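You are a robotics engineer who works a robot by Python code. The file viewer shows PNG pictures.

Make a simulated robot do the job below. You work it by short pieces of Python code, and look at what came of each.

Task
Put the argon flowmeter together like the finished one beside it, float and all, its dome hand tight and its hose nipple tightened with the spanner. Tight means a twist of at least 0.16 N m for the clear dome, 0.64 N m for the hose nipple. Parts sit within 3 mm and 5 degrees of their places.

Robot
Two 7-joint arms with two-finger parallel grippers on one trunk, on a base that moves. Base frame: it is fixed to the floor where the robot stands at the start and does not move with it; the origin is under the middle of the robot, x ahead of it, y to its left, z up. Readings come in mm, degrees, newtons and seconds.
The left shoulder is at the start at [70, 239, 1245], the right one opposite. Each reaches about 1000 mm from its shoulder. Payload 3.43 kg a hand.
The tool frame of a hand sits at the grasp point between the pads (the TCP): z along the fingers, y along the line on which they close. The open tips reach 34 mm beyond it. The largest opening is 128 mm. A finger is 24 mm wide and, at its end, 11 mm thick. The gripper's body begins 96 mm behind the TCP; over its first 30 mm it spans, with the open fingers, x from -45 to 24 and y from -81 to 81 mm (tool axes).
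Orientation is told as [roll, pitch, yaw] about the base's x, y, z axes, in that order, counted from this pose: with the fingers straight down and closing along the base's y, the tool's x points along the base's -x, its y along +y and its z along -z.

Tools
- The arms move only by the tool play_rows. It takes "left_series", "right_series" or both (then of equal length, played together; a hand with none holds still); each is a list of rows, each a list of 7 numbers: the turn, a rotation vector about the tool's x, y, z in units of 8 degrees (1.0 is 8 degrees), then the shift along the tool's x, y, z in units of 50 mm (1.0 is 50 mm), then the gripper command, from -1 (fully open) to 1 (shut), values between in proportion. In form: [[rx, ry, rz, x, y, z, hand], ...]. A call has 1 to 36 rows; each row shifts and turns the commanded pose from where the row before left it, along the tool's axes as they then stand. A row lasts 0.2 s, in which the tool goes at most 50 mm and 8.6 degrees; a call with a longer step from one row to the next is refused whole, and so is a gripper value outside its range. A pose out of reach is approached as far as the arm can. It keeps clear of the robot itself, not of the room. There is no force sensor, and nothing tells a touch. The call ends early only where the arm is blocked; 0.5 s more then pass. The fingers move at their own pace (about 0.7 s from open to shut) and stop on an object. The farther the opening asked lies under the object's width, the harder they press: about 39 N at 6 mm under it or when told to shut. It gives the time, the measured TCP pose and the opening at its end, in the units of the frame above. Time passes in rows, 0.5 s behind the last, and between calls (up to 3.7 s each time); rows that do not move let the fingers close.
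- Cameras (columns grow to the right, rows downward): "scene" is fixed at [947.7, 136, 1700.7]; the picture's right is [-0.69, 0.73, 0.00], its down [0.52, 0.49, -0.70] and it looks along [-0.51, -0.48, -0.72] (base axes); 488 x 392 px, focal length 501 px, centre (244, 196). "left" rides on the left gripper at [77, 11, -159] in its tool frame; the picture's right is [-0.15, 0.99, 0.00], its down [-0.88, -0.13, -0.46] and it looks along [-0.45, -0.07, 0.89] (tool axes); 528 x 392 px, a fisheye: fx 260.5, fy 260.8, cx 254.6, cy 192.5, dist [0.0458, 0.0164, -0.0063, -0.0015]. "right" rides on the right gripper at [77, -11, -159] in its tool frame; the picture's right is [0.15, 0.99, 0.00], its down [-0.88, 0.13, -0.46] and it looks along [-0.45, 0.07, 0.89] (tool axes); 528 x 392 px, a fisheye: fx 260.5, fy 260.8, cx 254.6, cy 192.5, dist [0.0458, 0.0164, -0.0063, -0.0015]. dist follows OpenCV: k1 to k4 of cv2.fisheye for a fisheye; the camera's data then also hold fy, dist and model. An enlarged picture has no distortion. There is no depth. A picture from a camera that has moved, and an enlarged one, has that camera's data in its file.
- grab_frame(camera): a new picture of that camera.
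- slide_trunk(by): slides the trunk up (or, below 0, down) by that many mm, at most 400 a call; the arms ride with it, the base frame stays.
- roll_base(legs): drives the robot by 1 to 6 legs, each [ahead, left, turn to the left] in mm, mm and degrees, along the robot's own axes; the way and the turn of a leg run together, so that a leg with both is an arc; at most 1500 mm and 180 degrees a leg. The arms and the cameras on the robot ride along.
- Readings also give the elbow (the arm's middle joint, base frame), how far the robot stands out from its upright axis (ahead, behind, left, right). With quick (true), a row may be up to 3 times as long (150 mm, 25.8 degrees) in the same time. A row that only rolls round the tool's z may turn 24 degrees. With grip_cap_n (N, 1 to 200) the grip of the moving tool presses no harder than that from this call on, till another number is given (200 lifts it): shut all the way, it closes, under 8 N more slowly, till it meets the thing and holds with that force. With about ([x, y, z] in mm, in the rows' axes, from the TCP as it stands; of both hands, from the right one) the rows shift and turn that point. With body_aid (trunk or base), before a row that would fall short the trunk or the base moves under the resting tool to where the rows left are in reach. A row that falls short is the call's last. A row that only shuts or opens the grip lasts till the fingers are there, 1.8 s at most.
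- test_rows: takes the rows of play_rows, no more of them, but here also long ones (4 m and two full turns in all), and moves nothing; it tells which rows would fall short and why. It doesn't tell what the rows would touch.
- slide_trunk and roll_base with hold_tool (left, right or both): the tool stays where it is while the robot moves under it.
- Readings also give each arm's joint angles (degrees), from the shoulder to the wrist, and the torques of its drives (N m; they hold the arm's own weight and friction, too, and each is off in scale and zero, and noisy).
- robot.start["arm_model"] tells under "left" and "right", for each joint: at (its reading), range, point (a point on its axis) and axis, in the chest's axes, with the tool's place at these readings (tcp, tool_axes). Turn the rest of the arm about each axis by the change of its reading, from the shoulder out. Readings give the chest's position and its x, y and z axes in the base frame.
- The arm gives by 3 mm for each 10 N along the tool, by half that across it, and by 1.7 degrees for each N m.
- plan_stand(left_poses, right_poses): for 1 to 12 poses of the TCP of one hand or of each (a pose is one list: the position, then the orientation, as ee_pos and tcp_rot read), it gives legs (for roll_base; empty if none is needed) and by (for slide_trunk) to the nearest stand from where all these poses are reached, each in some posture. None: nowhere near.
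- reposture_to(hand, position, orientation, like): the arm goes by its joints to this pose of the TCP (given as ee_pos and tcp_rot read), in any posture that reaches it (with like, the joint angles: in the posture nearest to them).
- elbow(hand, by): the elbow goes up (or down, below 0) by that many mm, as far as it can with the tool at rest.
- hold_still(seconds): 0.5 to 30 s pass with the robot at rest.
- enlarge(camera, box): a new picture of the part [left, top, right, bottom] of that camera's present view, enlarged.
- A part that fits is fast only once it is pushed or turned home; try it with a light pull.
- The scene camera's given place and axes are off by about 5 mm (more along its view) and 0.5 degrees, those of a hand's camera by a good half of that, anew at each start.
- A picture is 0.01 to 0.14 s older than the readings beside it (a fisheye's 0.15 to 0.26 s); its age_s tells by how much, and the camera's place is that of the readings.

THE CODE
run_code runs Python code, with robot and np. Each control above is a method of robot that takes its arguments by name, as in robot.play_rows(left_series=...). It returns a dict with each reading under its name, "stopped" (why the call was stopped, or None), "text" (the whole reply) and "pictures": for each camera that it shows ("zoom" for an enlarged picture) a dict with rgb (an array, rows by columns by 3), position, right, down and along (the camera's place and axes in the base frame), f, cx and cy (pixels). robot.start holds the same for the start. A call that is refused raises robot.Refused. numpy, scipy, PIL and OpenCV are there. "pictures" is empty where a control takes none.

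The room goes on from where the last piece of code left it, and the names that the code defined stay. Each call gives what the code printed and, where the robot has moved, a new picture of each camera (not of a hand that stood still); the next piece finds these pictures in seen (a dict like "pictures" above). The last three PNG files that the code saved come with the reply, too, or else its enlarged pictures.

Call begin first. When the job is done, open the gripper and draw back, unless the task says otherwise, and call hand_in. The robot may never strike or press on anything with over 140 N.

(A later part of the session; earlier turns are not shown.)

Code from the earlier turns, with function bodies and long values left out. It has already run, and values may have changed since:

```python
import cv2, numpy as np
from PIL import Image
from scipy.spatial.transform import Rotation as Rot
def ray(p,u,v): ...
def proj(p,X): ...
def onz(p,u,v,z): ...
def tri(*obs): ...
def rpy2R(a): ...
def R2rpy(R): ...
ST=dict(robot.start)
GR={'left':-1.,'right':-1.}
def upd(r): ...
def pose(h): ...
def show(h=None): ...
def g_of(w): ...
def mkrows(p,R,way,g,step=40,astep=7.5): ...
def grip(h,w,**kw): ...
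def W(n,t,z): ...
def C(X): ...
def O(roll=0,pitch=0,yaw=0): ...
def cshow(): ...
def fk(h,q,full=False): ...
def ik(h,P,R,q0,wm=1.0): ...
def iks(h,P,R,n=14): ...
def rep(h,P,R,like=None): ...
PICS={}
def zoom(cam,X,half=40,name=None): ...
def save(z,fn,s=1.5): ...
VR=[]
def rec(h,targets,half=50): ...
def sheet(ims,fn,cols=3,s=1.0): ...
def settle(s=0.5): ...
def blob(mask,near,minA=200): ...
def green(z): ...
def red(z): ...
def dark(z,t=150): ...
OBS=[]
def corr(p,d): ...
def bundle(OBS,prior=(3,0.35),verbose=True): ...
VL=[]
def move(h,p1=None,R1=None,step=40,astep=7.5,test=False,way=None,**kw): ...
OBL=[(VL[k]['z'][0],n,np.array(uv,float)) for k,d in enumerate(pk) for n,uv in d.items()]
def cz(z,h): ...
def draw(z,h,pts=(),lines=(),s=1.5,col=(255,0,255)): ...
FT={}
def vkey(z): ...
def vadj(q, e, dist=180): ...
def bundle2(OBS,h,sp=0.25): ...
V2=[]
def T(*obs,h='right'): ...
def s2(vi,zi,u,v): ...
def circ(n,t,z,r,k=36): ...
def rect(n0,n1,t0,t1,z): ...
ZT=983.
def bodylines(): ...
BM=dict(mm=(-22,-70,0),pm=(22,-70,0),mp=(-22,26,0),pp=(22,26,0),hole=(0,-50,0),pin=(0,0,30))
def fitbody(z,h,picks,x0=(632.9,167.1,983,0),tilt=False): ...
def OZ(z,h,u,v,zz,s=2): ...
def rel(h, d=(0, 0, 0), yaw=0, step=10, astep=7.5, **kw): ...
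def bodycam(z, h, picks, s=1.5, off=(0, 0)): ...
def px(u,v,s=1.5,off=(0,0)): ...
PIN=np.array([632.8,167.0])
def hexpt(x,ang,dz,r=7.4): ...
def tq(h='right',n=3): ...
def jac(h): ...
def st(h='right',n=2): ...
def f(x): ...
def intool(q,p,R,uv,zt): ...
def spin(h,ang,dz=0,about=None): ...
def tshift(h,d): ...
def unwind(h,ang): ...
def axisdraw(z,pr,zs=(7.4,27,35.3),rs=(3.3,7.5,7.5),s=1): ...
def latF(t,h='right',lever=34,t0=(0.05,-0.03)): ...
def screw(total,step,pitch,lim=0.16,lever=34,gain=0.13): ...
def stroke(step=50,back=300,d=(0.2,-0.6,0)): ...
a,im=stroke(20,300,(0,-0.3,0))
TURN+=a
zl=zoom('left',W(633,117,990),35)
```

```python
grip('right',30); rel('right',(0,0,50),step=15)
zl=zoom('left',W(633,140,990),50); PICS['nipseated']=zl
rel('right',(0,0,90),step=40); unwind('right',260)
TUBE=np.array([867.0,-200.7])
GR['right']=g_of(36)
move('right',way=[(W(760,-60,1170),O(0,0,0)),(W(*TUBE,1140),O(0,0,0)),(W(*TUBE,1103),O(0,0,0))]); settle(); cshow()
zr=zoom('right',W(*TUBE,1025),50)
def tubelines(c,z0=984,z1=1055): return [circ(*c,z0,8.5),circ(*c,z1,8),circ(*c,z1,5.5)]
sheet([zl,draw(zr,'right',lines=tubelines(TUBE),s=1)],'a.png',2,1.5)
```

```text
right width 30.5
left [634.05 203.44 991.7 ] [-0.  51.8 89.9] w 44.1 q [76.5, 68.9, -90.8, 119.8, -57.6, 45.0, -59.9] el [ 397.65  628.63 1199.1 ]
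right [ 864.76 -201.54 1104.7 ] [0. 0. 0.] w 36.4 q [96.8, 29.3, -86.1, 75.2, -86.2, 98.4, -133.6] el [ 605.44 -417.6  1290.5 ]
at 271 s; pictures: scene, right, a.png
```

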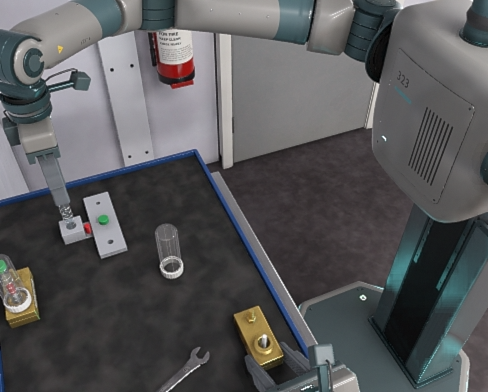

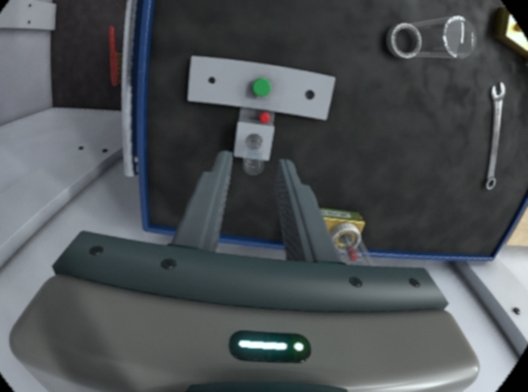

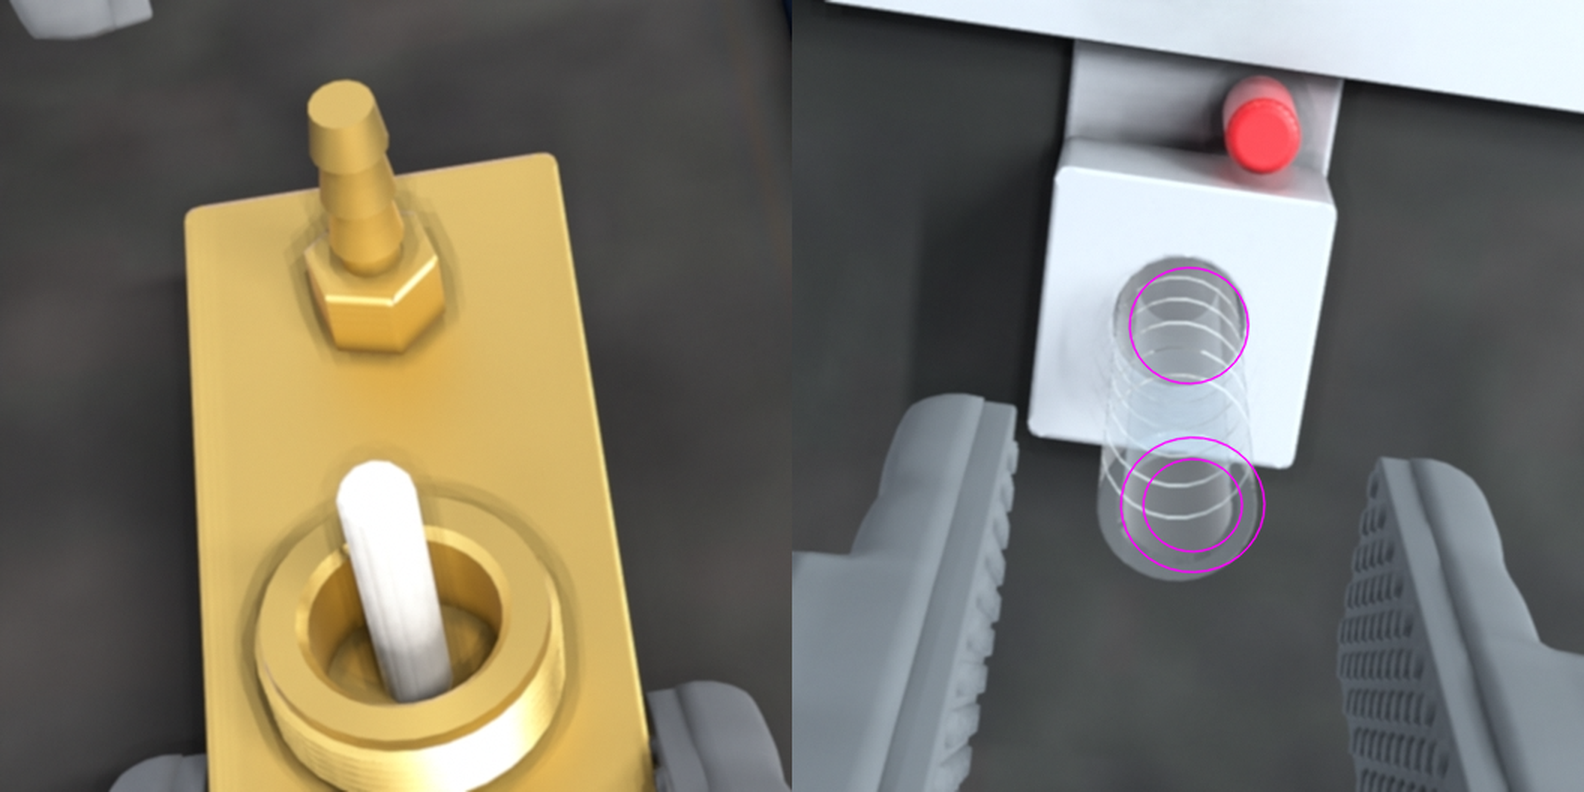

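```python
def zon(z,h,uv,c):
    o,d=ray(cz(z,h),*uv); o,d=C(o),C(d); s=((np.array(c)-o[:2])@d[:2])/(d[:2]@d[:2]); return (o+s*d)[2]
zz=V2[0]['z'][0]
top=zon(zz,'right',(196/.8,329/.8),(867.9,-200.9)); print('loose',[round(top-zon(zz,'right',(u/.8,v/.8),(867.9,-200.9)),1) for u,v in [(203,260),(208,220),(212,181),(216,144),(220,106)]])
zz=PICS['fin1b']; c=(977,-62.8)
print('fin rings',[round(zon(zz,'right',(u/1.5,v/1.5),c),1) for u,v in [(569,397),(572,305),(574,217),(577,130)]],'captop',zon(zz,'right',(560/1.5,655/1.5),c),'cap bottom',zon(zz,'right',(561/1.5,575/1.5),c),'float top',zon(zz,'right',(575/1.5,200/1.5),c),'dome top',zon(zz,'right',(558/1.5,690/1.5),c))
p,R=pose('right')
a=OZ(zr,'right',1178-792,506,1055,1.5); b=OZ(zr,'right',1180-792,320,984,1.5); print(a,b,C(p),'float',OZ(zr,'right',1262-792,134,981.5,1.5))
d=a-C(p)
rel('right',(d[0],d[1],0)); rel('right',(0,0,1062-p[2]),step=12); settle(); cshow()
zr=zoom('right',W(*TUBE,1035),50); p,R=pose('right')
Image.fromarray(draw(zr,'right',lines=[circ(*C(p)[:2],984,9.5),circ(*C(p)[:2],1055,9),circ(*C(p)[:2],1055,6)],s=2)).save('a.png')
```

```text
loose [np.float64(18.3), np.float64(29.4), np.float64(40.6), np.float64(51.5), np.float64(63.0)]
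fin rings [np.float64(1059.2), np.float64(1048.2), np.float64(1037.3), np.float64(1026.2)] captop 1088.5126731198684 cap bottom 1079.700587952589 float top 1035.1459214378767 dome top 1092.3007783464593
[ 867.29 -202.26 1055.  ] [ 866.31 -202.03  984.  ] [ 864.76 -201.54 1104.7 ] float [ 839.37 -194.43  981.5 ]
left [633.91 203.27 991.7 ] [ 0.  51.8 89.8] w 44.1 q [76.5, 68.9, -90.8, 119.8, -57.6, 45.0, -60.0] el [ 397.65  628.63 1199.1 ]
right [ 868.52 -202.42 1061.2 ] [ 0.  -0.1 -0. ] w 36.4 q [93.5, 29.6, -87.0, 75.8, -88.4, 95.1, -133.6] el [ 608.04 -420.83 1266.4 ]
at 273 s; pictures: scene, right, a.png
```

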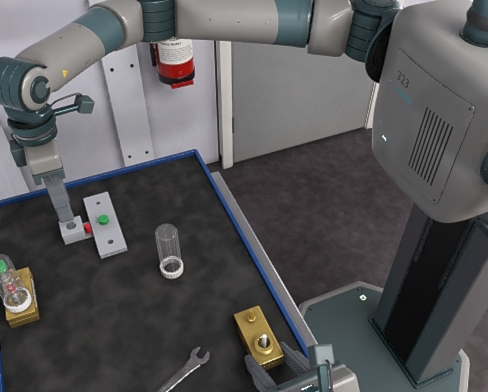

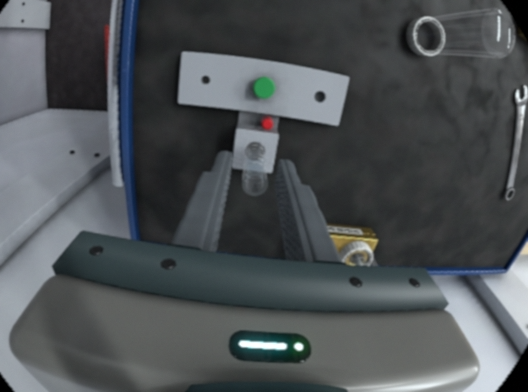

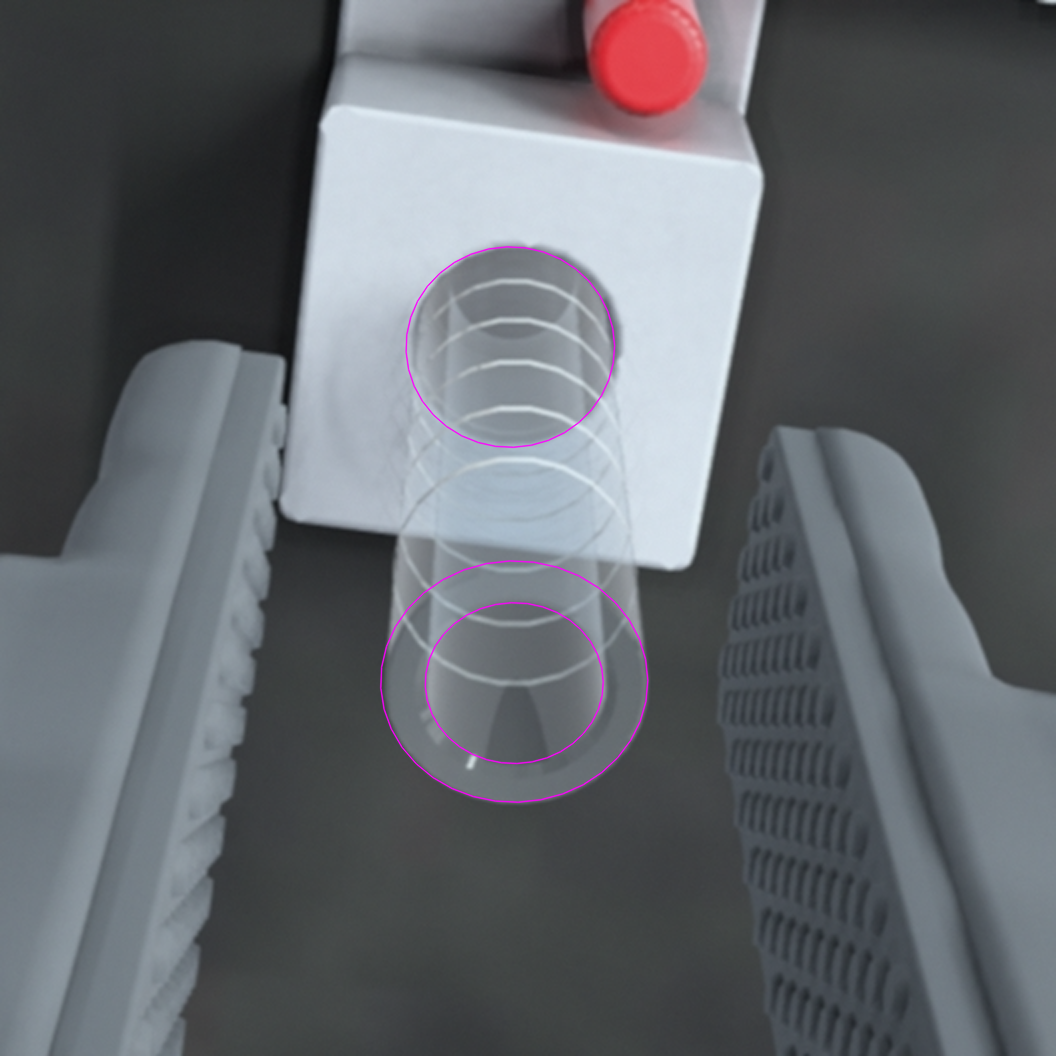

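```python
grip('right',0,grip_cap_n=12); t=st(); 
rel('right',(0,0,40),step=6); st()
zr=zoom('right',W(*TUBE,1050),55); pr=pose('right')
Image.fromarray(axisdraw(zr,pr,(6.2,101),(9,9),2)).save('a.png')
```

```text
right width 17.2
[ 868.66 -202.25 1060.9 ] [-0.2  0.1 -0. ] w 17.1 J7 -133.8 tq [31.88 -0.47  9.61 -0.26  0.06 -0.05  0.07]
[ 868.85 -202.93 1100.1 ] [-0.2  0.2 -0. ] w 17.1 J7 -134.3 tq [31.9  -0.28  9.44 -0.35  0.07 -0.03  0.06]
at 279 s; pictures: scene, right, a.png
```

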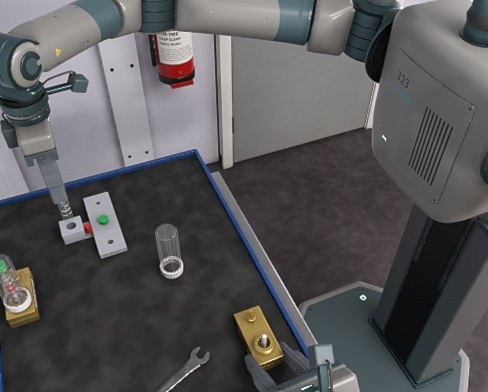

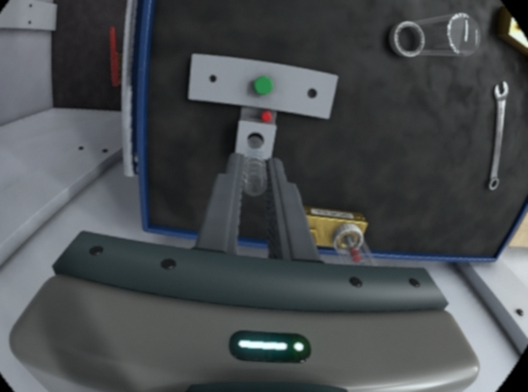

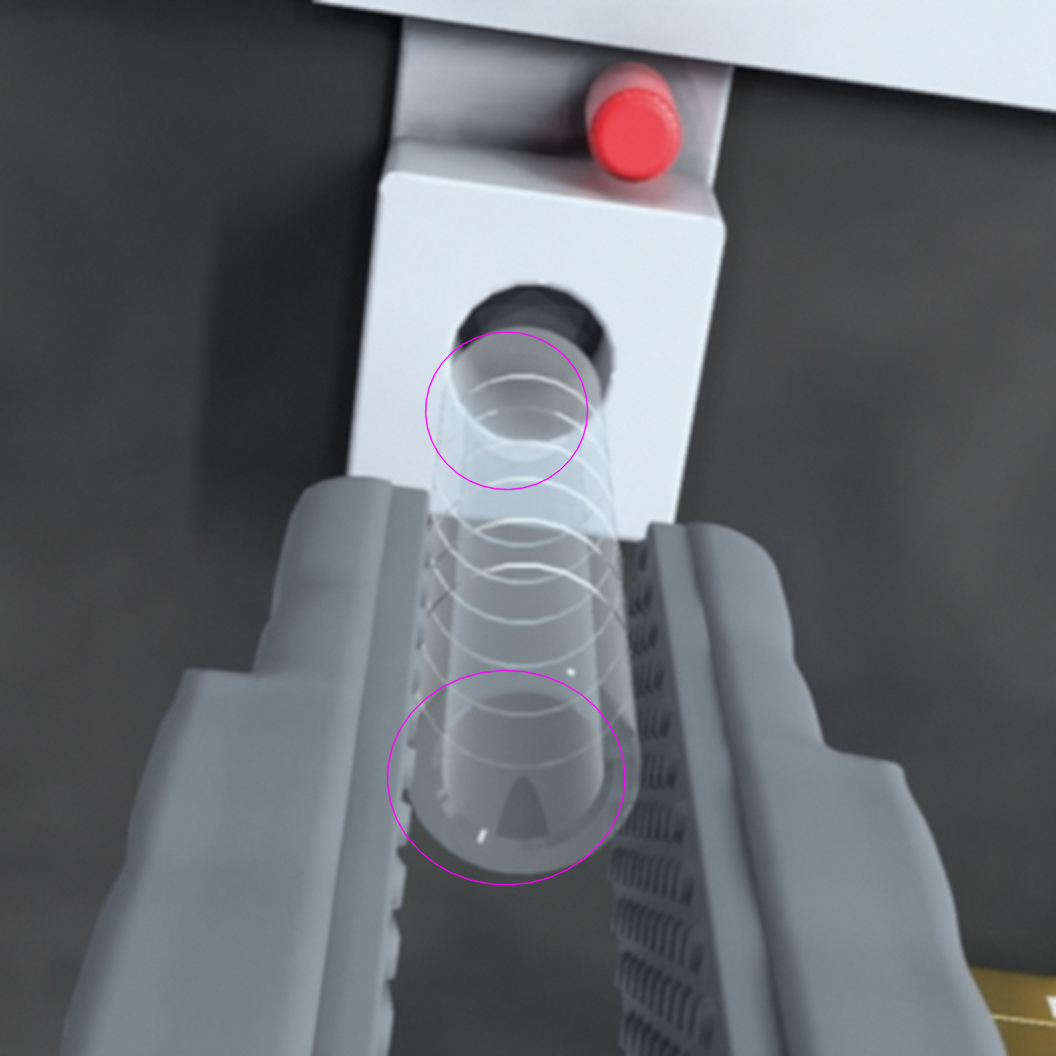

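```python
def camT(p):
    B=np.array([p['right'],p['down'],p['along']],float).T; U,_,Vt=np.linalg.svd(B); return np.array(p['position'],float),U@Vt
MOUNT={}
for h in('left','right'):
    Ms=[];ts=[]
    for v in (VL if h=='left' else VR):
        c,B=camT(v['full']); p,R=v['pose']; Ms.append(R.T@B); ts.append(R.T@(c-p))
    MOUNT[h]=(np.median(ts,0),Rot.from_matrix(np.array(Ms)).mean().as_matrix()); print(h,MOUNT[h][0],np.std(ts,0))
def toolof(z,h='right'):
    c,B=camT(z); t,M=MOUNT[h]; R=B@M.T; return c-R@t,R
print(C(toolof(zr)[0]),C(pr[0]))
imA=axisdraw(zr,toolof(zr),(6.2,101),(9,9),1)
move('right',way=[(W(866,-202,1200),O()),(W(633,168,1200),O()),(W(633,168,1126),O())],step=30); settle(); cshow()
zl=zoom('left',W(633,167,1020),50); zr=zoom('right',W(633,167,1030),50)
sheet([zl,draw(zr,'right',lines=bodylines(),s=1)],'a.png',2,1.5); save({'rgb':imA},'b.png',1)
```

```text
left [  77.76   11.96 -158.35] [0.73 0.59 0.53]
right [  77.22  -11.14 -158.73] [0.94 0.59 1.01]
[ 868.58 -201.28 1100.31] [ 868.85 -202.93 1100.1 ]
left [633.88 203.59 991.7 ] [-0.  51.7 89.8] w 44.1 q [76.6, 68.7, -90.8, 119.8, -57.8, 44.9, -59.7] el [ 403.92  626.22 1197.7 ]
right [ 632.78  169.12 1126.4 ] [ 0.  -0.1 -0. ] w 17.1 q [105.2, -4.7, -88.3, 90.5, -75.1, 90.1, -84.5] el [ 631.77 -168.23 1356.9 ]
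at 284 s; pictures: scene, right, a.png, b.png
```

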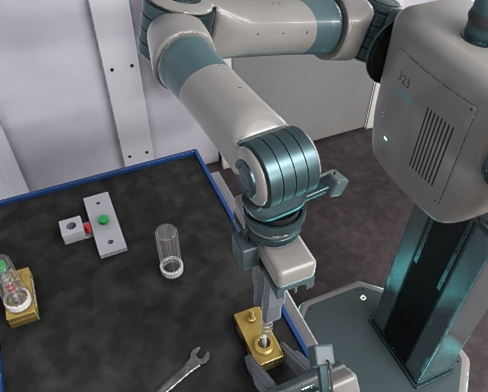

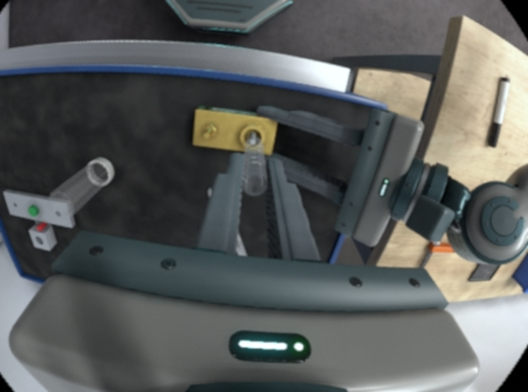

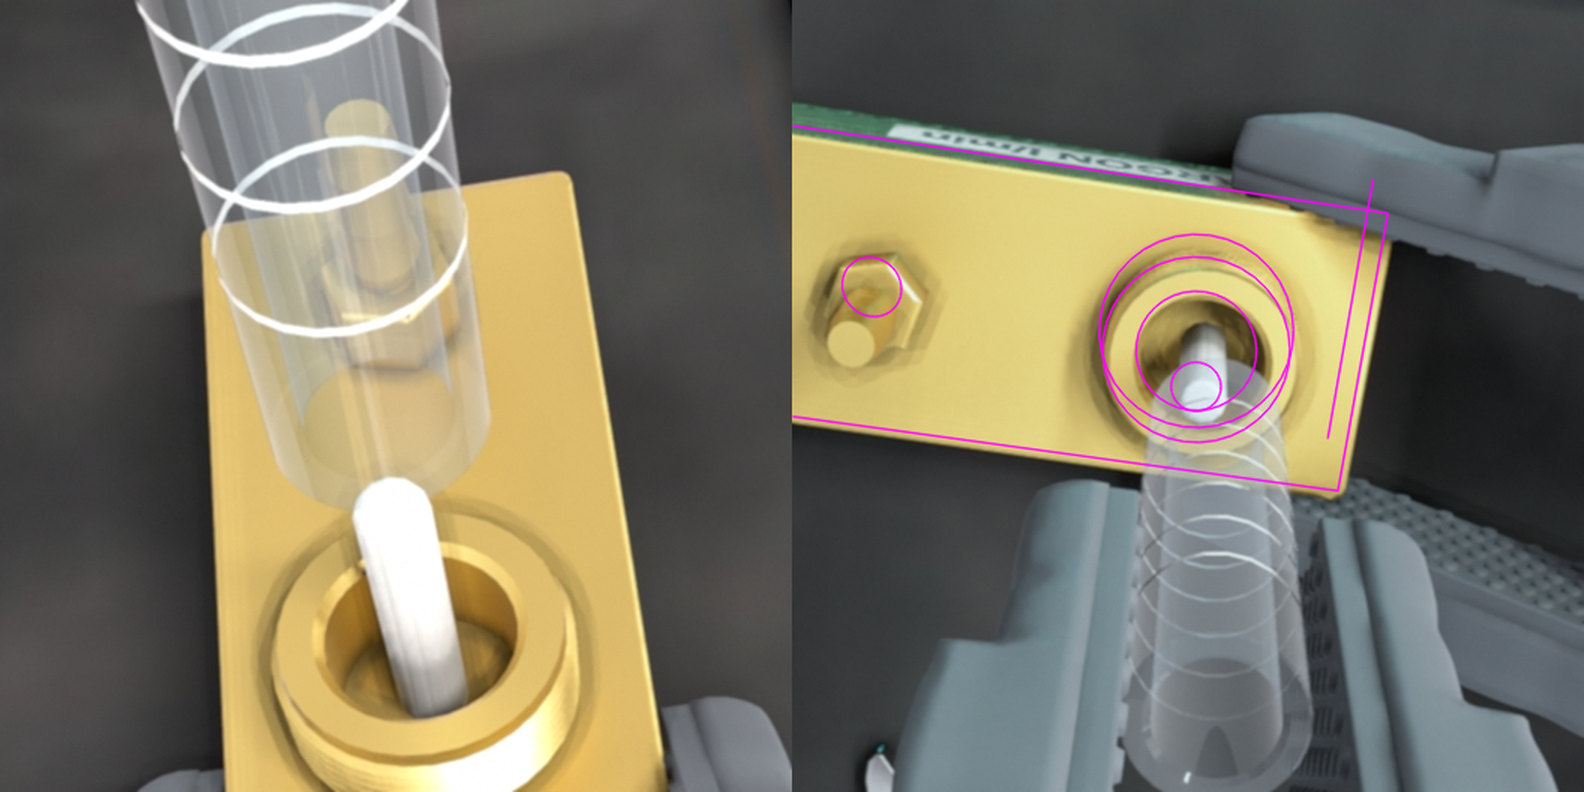

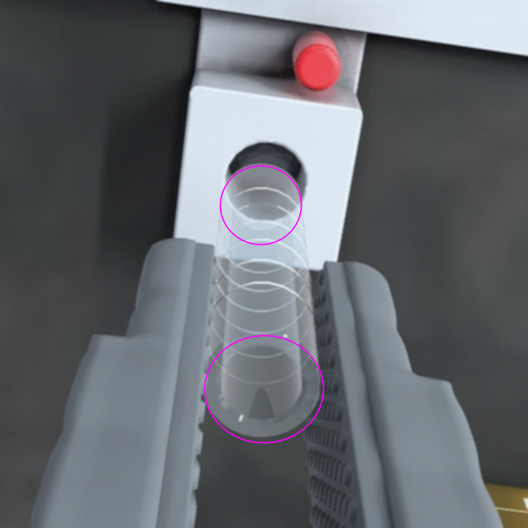

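```python
for k in range(2):
    r=robot.grab_frame(camera='right'); print([k for k in r.keys()][:8], r.get('right_ee_pos'),toolof(r['pictures']['right'])[0],ST['right_ee_pos'])
MOUNT['right']=(np.array([77.2,-11.2,-158.8]),MOUNT['right'][1]); MOUNT['left']=(np.array([77.2,11.2,-158.8]),MOUNT['left'][1])
for k,(z,p,R,w) in list(FT.items()):
    p2,R2=toolof(z,k[0]); print(k,R.T@(p2-p)); FT[k]=(z,p2,R2,w)
dR,PT=bundle2(OBS,'right',0.35); dL,PB=bundle2(OBL,'left')
DC={'left':dL,'right':dR}
```

```text
['stopped', 'text', 'taken', 'pictures'] None [ 649.53  -96.21 1127.01] [647.9, -96.1, 1126.4]
['stopped', 'text', 'taken', 'pictures'] None [ 649.53  -96.21 1127.01] [647.9, -96.1, 1126.4]
('right', -1) [-0.07  0.46 -1.07]
('right', 1) [-0.07  0.46 -1.07]
('left', -1) [-1.7   0.79  0.25]
('left', 1) [-1.7   0.79  0.25]
delta [-0.34  0.07  1.12  0.18  0.1   0.25] sd [0.68 0.72 0.48 0.19 0.16 0.11]
rms 0.22914093637316932 fingers [ 0.06  0.22 -0.18 -0.18 -0.14 -0.02  0.14  0.11]
[[ 0.71 -0.46  0.48 -0.04 -0.1  -0.06]
 [-0.59  0.5  -0.51  0.06  0.07 -0.  ]
 [-0.39 -0.28 -0.11 -0.03  0.04 -0.03]
 [ 0.37  0.29 -0.06  0.04 -0.04  0.  ]
 [-0.1  -0.13 -0.04 -0.    0.02 -0.  ]
 [-0.03  0.14 -0.05  0.02  0.01  0.04]
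 [ 0.15  0.23  0.46  0.02 -0.02 -0.  ]
 [ 0.16  0.05 -0.09  0.01 -0.02  0.02]
 [-0.28 -0.35 -0.06 -0.06  0.04  0.03]]
green [ 807.16 -200.17  975.04] [0.25 0.24 0.87]
hole [ 807.61 -145.9   968.75] [0.33 0.32 0.95]
nip [ 807.42 -254.97  998.24] [0.24 0.27 0.72]
red [ 839.97 -192.03  973.91] [0.3  0.27 0.99]
delta [ 0.43 -4.84  7.98 -0.01  0.06  0.1 ] sd [0.59 0.67 0.45 0.18 0.15 0.12]
rms 0.15665518364958966 fingers [ 0.02 -0.02  0.22 -0.17 -0.16 -0.15  0.09  0.2 ]
[[ 0.14  0.51 -0.34  0.05 -0.   -0.01]
 [ 0.2  -0.09  0.19 -0.   -0.02 -0.07]
 [-0.16 -0.73  0.34 -0.02  0.04 -0.03]
 [-0.59 -0.76 -0.47 -0.07  0.04 -0.03]
 [-0.15  0.31  0.03 -0.01  0.02  0.02]
 [ 0.86  0.1   0.18 -0.02 -0.08  0.03]
 [-0.09 -0.2   0.17 -0.03  0.01  0.04]
 [-0.19 -0.3   0.02 -0.03  0.02  0.09]
 [-0.02  1.15 -0.12  0.12 -0.02 -0.01]]
hole [633.1  117.44 985.7 ] [0.22 0.23 0.68]
mm [611.52  98.11 985.17] [0.27 0.27 0.69]
mp [611.89 192.5  986.14] [0.29 0.38 0.9 ]
pin [ 633.39  166.95 1015.28] [0.23 0.23 0.56]
pm [654.72  97.89 985.66] [0.22 0.25 0.7 ]
pp [654.98 192.07 986.51] [0.26 0.26 0.77]
at 284 s; pictures: none, as the robot has not moved
```

```python
BM.update(mm=(-21.6,-69,0),pm=(21.6,-69,0),mp=(-21.6,25.3,0),pp=(21.6,25.3,0),hole=(0,-49.5,0),pin=(0,0,29.6),nip=(0,-49.5,28.5),boss=(0,0,10))
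ql=bodycam(zl,'left',dict(pin=(392,504),mm=(570,172),pm=(203,232)))
qr=bodycam(zr,'right',dict(pin=(1203,402),pp=(1336,497),nip=(850,343)),off=(792,0))
X,e=tri((ql,*px(380,428)),(qr,*px(1212,412,off=(792,0)))); print(C(X),e,C(X)[:2]-PIN)
c=C(X)
L=[circ(c[0],c[1],c[2]+dz,8.8) for dz in (0,32,43,54,95)]+[circ(*PIN,ZT+29.6,3.5),circ(*PIN,ZT+10,9.2),circ(*PIN,ZT+10,14)]
sheet([draw(ql,None,lines=L,s=1.5),draw(qr,None,lines=L,s=1.5)],'a.png',2)
```

```text
left shift [-1.45  0.9   0.17] res mm [ 0.14  0.41 -0.5  -0.2   0.33 -0.35]
right shift [-1.57 -1.08 -0.88] res mm [-0.3  -0.52  0.24  0.11  0.08  0.4 ]
[ 631.77  168.32 1024.25] [0.47, 0.47] [-1.03  1.32]
at 284 s; pictures: a.png
```

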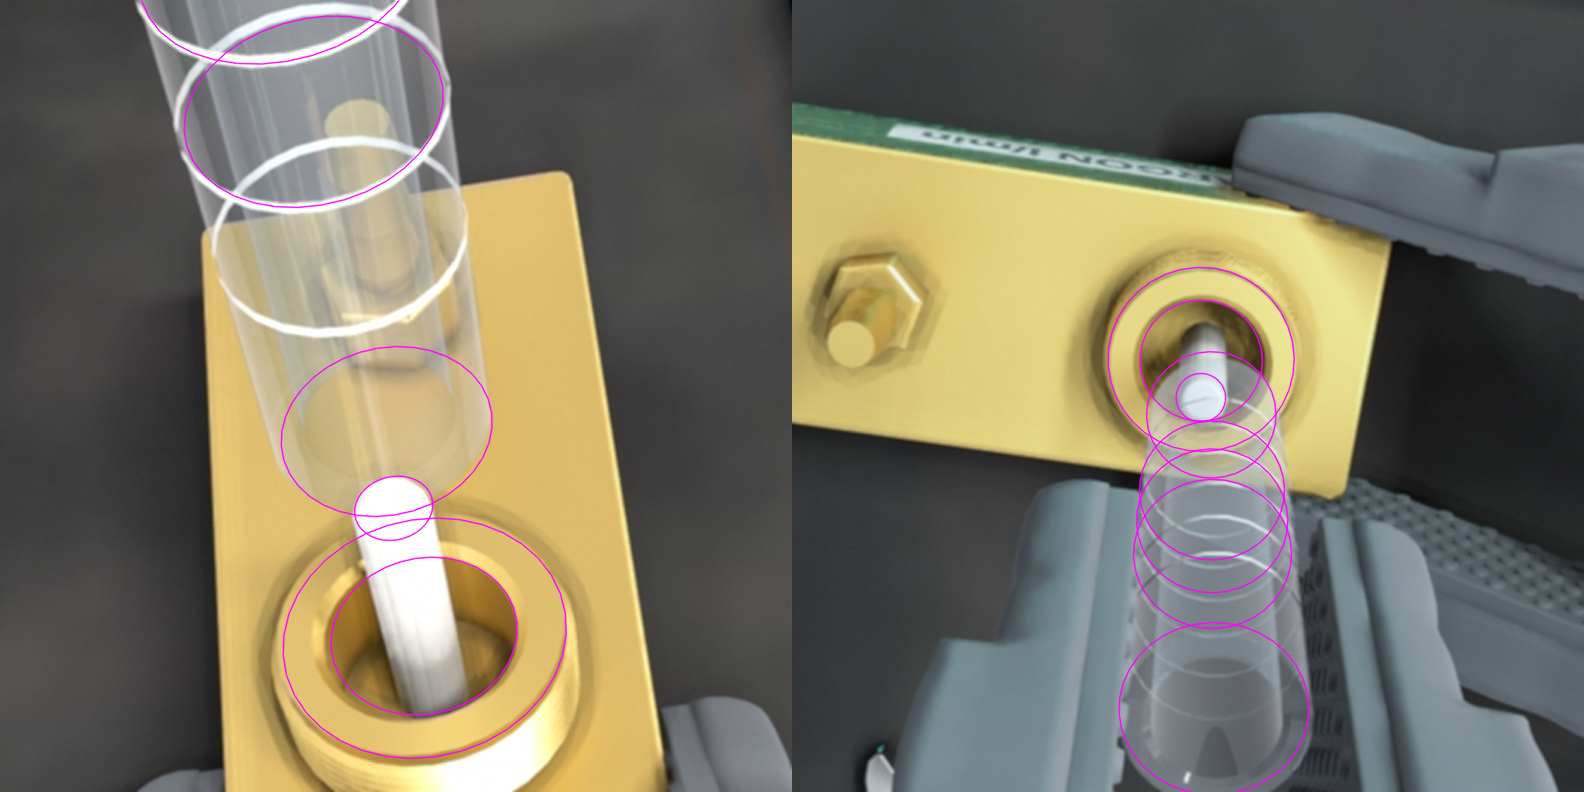

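```python
rel('right',(0.7,-1.3,0)); rel('right',(0,0,-14),step=4); t=st(); print(latF(t,lever=101))
rel('right',(0,0,-13),step=4); t=st(); print(latF(t,lever=101))
zl=zoom('left',W(633,167,1000),40); zr=zoom('right',W(633,167,1005),40)
sheet([zl,zr],'a.png',2,1.5)
```

```text
[ 634.84  168.37 1113.1 ] [ 0.  -0.1 -0. ] w 17.1 J7 -84.1 tq [27.04  3.09 10.12 -2.17  0.06 -0.02  0.08]
[-0.01 -0.03]
[ 634.51  168.89 1098.8 ] [ 0.1 -0.1 -0.1] w 17.1 J7 -83.8 tq [27.    2.56 10.03 -1.96  0.08 -0.01  0.08]
[-0.08 -0.05]
at 289 s; pictures: scene, right, a.png
```

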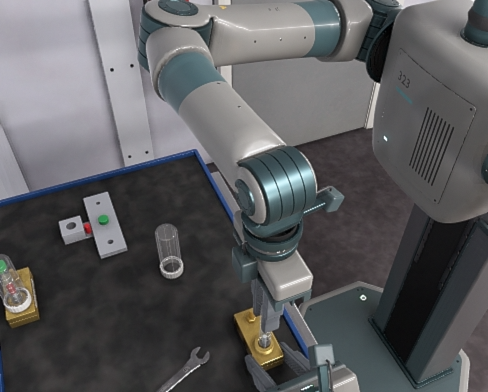

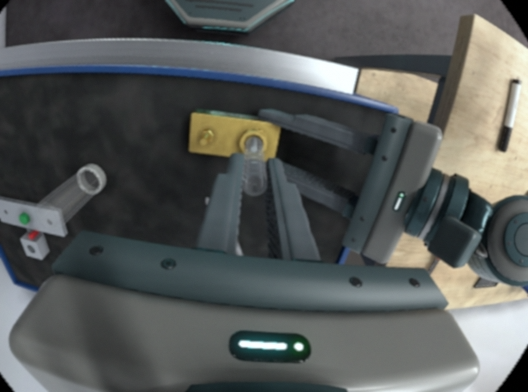

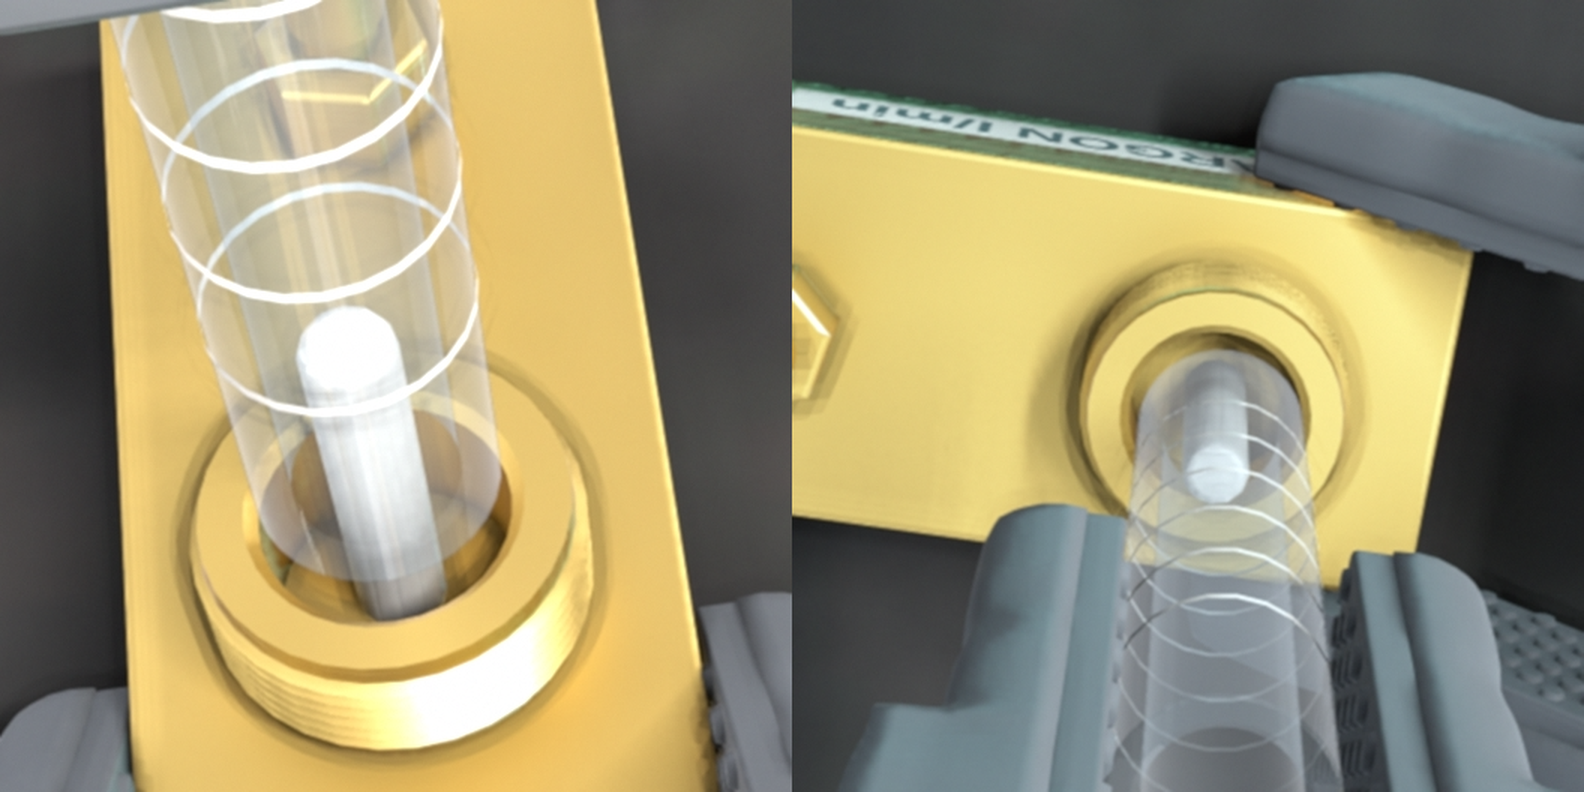

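```python
rel('right',(0.3,-0.6,0))
ims=[]
for dz in (-5,-4,-3,-2,-1.5):
    rel('right',(0,0,dz),step=2.5); t=st(); F=latF(t,lever=101); print(F); ims.append(zoom('left',W(633,167,1000),40))
    if t[0]<24.8: break
sheet(ims,'a.png',3,1)
```

```text
[ 634.45  168.53 1094.8 ] [-0.  -0.2  0.1] w 17.1 J7 -83.7 tq [26.94  2.59 10.05 -1.92  0.08 -0.06  0.05]
[-0.1   0.06]
[ 634.91  167.97 1090.  ] [ 0.  -0.1 -0.1] w 17.1 J7 -83.6 tq [27.13  2.44 10.16 -1.96  0.07 -0.03  0.08]
[-0.04 -0.  ]
[ 636.03  167.91 1087.  ] [ 0.  -0.1 -0. ] w 17.1 J7 -83.7 tq [26.9   2.13 10.04 -2.03  0.07 -0.01  0.04]
[-0.04 -0.05]
[ 634.1   167.07 1085.  ] [-0.1 -0.1 -0.1] w 17.1 J7 -83.5 tq [27.02  2.54 10.21 -1.9   0.06 -0.04  0.07]
[-0.03  0.04]
[ 634.49  169.2  1085.  ] [ 0.  -0.1 -0. ] w 17.1 J7 -83.5 tq [27.02  2.33 10.22 -1.83  0.07 -0.06  0.07]
[-0.05  0.08]
at 298 s; pictures: scene, right, a.png
```

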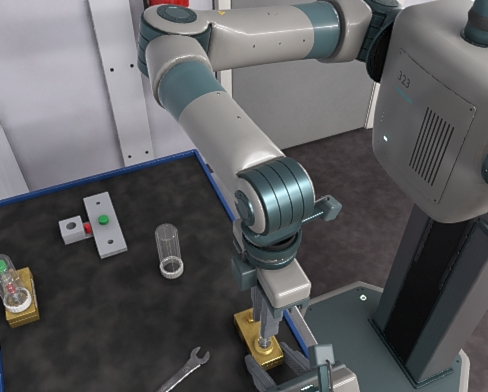

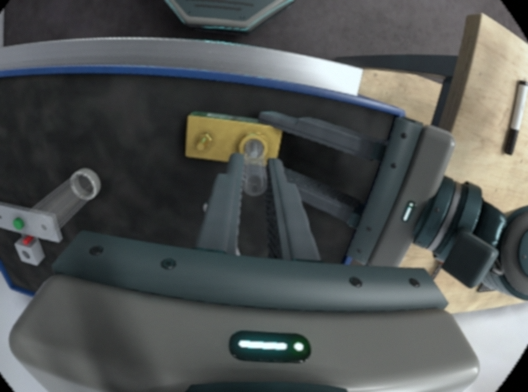

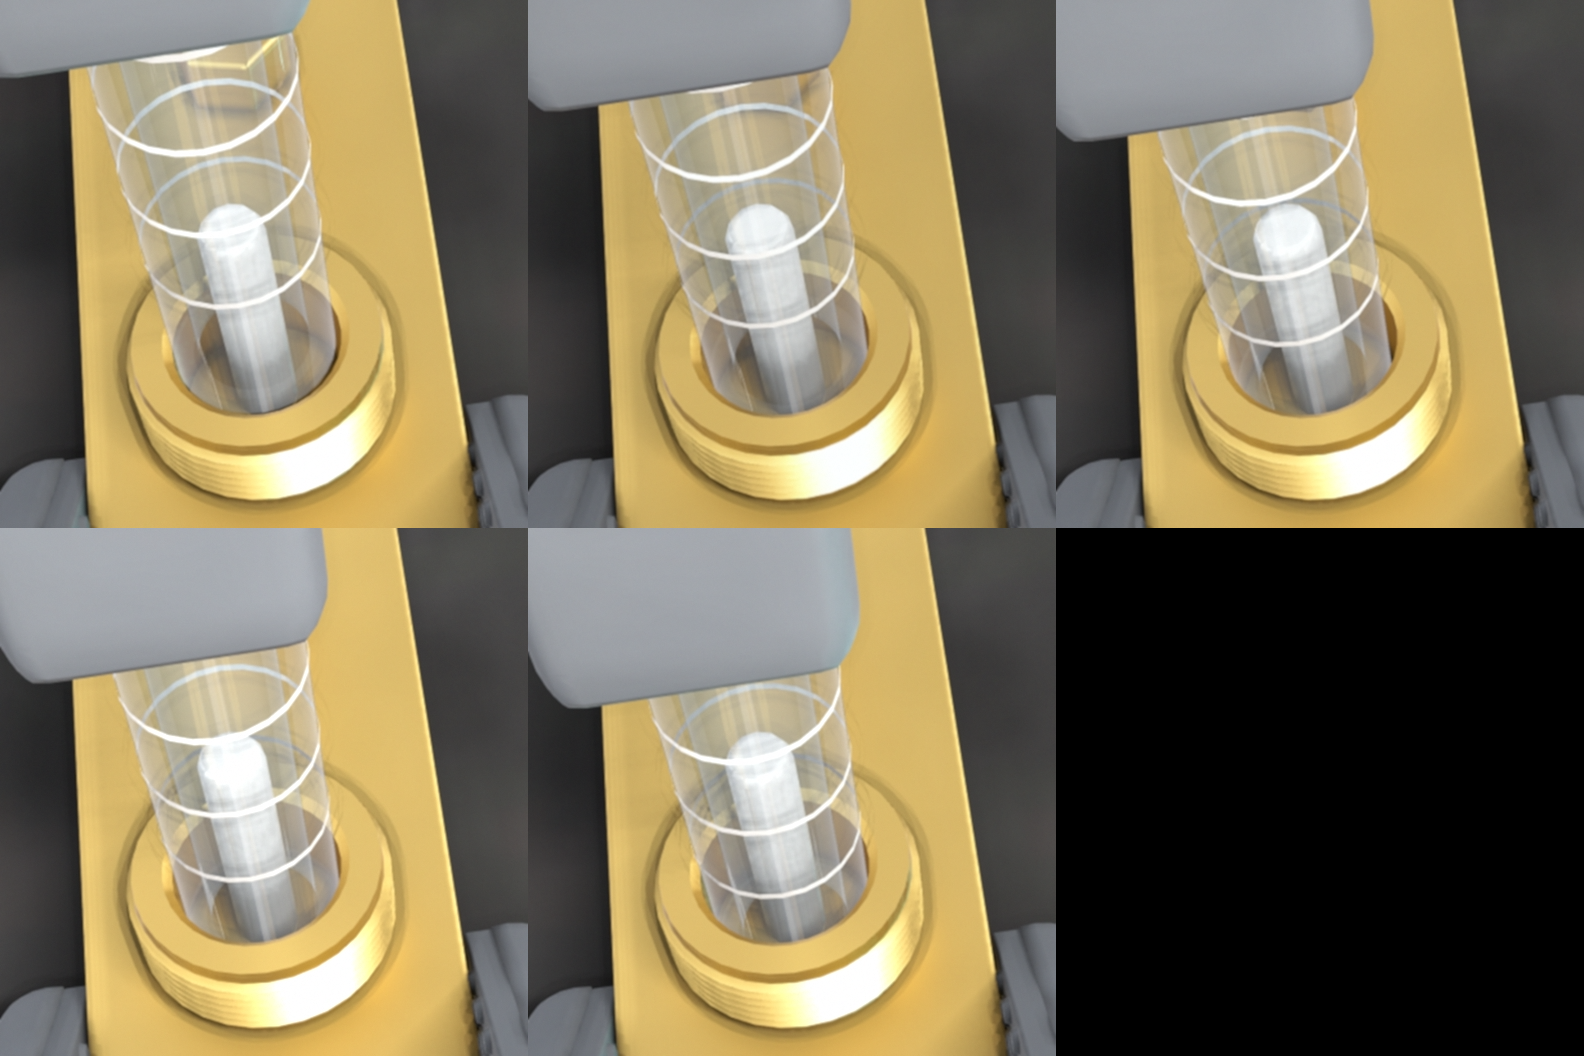

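```python
ims=[]
for dz in (-1.2,-1.2,-1.2):
    rel('right',(0,0,dz),step=2.5); t=st(); F=latF(t,lever=101); print(F); ims.append(zoom('left',W(633,167,1000),40))
    if t[0]<24.3: break
sheet(ims,'a.png',3,1)
```

```text
[ 635.08  169.35 1084.9 ] [-0.   0.1 -0. ] w 17.1 J7 -83.7 tq [25.95  1.88  8.98 -1.83 -0.06 -0.1   0.04]
[0.3  0.23]
[ 634.62  169.15 1084.9 ] [ 0.1 -0.2 -0.1] w 17.1 J7 -83.5 tq [24.42  2.08  7.91 -1.45  0.23  0.03  0.07]
[-0.5  -0.22]
[ 634.74  168.87 1084.9 ] [0.2 0.1 0. ] w 17.1 J7 -83.6 tq [23.54  2.27  6.92 -1.41  0.01  0.21  0.05]
[ 0.18 -0.68]
at 302 s; pictures: scene, a.png
```

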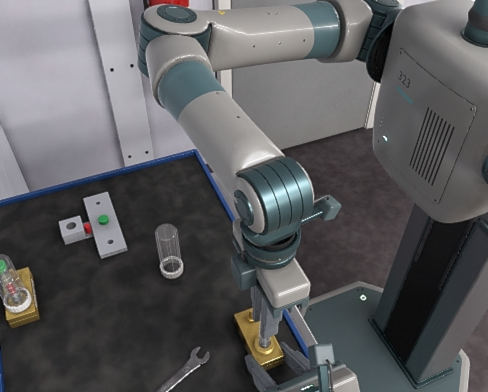

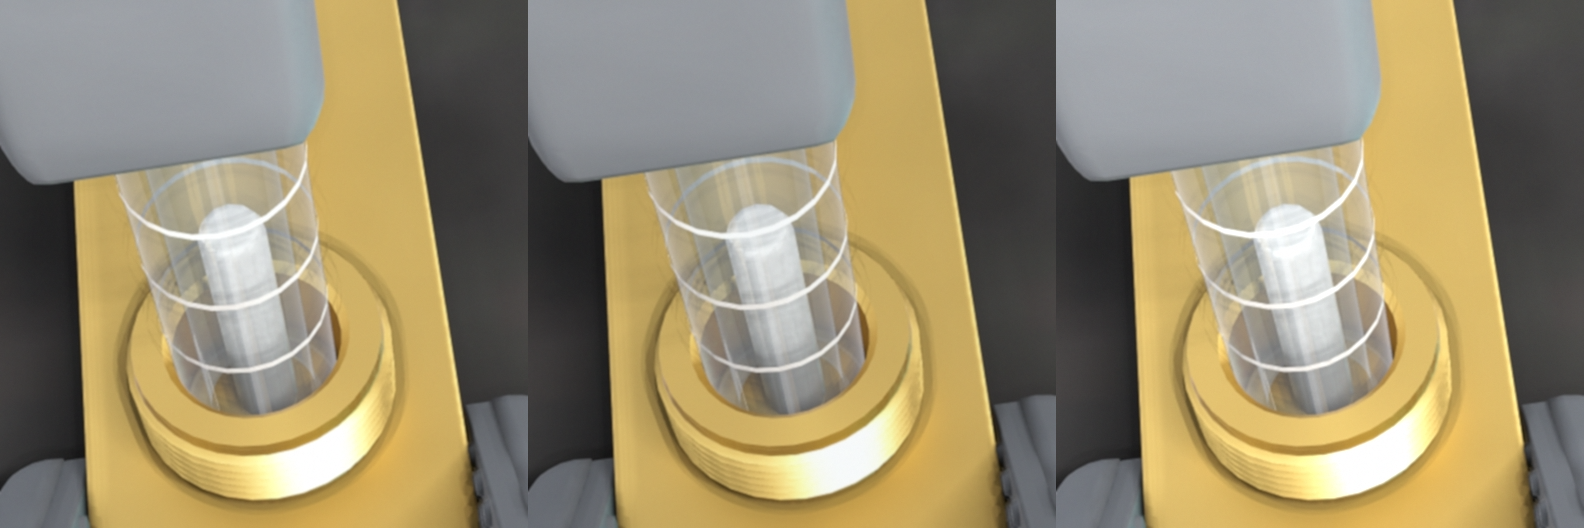

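```python
ims=[]
for dz in (3.0,1.2):
    rel('right',(0,0,dz),step=2.5); t=st(); ims.append(zoom('left',W(633,167,1000),40))
sheet(ims,'a.png',2,1)
```

```text
[ 634.92  168.95 1084.9 ] [ 0.  -0.1 -0.1] w 17.1 J7 -83.5 tq [26.68  1.9  10.   -2.    0.05 -0.03  0.07]
[ 633.45  168.32 1083.9 ] [ 0.  -0.1 -0.1] w 17.1 J7 -83.5 tq [26.6   2.11 10.1  -1.77  0.07 -0.04  0.03]
at 306 s; pictures: scene, a.png
```

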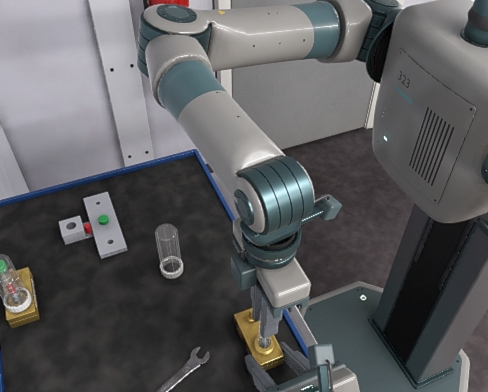

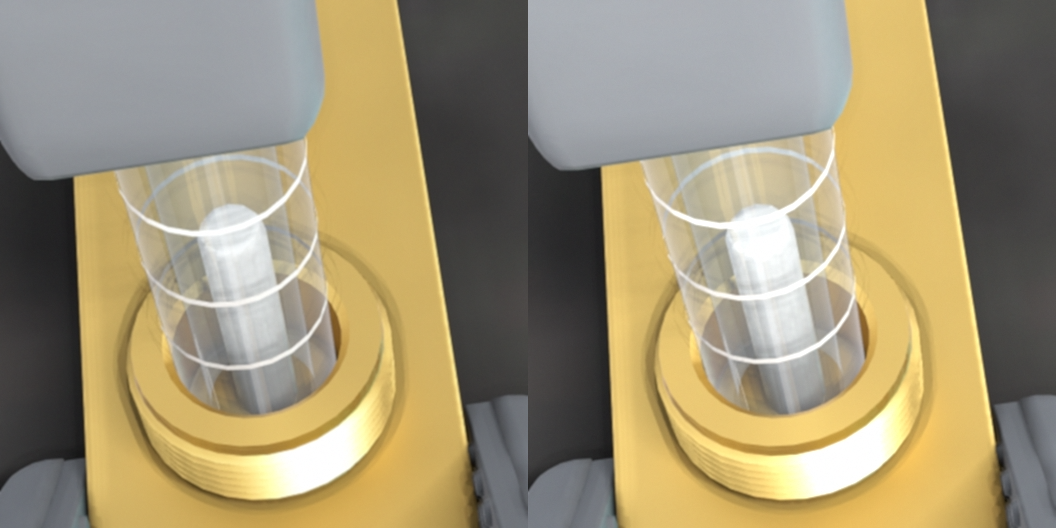

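```python
rel('right',(0,0,-2.0)); st()
grip('right',34); rel('right',(0,0,50),step=10); settle()
zl=zoom('left',W(633,167,1035),85); PICS['tubeset']=zl
zr=zoom('right',W(633,167,1040),50); PICS['tubesetR']=zr
FL=np.array([839.8,-192.5])
GR['right']=g_of(24)
move('right',way=[(W(634,168,1170),O()),(W(833,-192.5,1150),O()),(W(833,-192.5,1035),O())],step=35); settle(); cshow()
z=zoom('right',W(*FL,975),40); PICS['f1']=z
sheet([zl,zr],'a.png',2,1.5)
Image.fromarray(draw(z,'right',lines=[circ(*FL,982,5),circ(*FL,962,5),rect(848.5,886.5,-219.6,-180.8,984)],s=2)).save('b.png')
```

```text
[ 634.58  169.24 1083.8 ] [-0.   0.1 -0. ] w 17.1 J7 -83.6 tq [26.11  1.99  9.3  -1.67 -0.07 -0.14  0.04]
right width 34.0
left [634.09 203.35 991.7 ] [-0.  51.8 89.9] w 44.1 q [76.7, 69.0, -90.7, 119.9, -57.5, 45.1, -59.8] el [ 398.76  626.06 1194.3 ]
right [ 832.17 -193.2  1035.4 ] [ 0.2 -0.2  0.1] w 24.3 q [95.1, 32.6, -93.0, 85.4, -85.9, 89.7, -127.3] el [ 595.23 -443.59 1272.9 ]
at 314 s; pictures: scene, right, a.png, b.png
```

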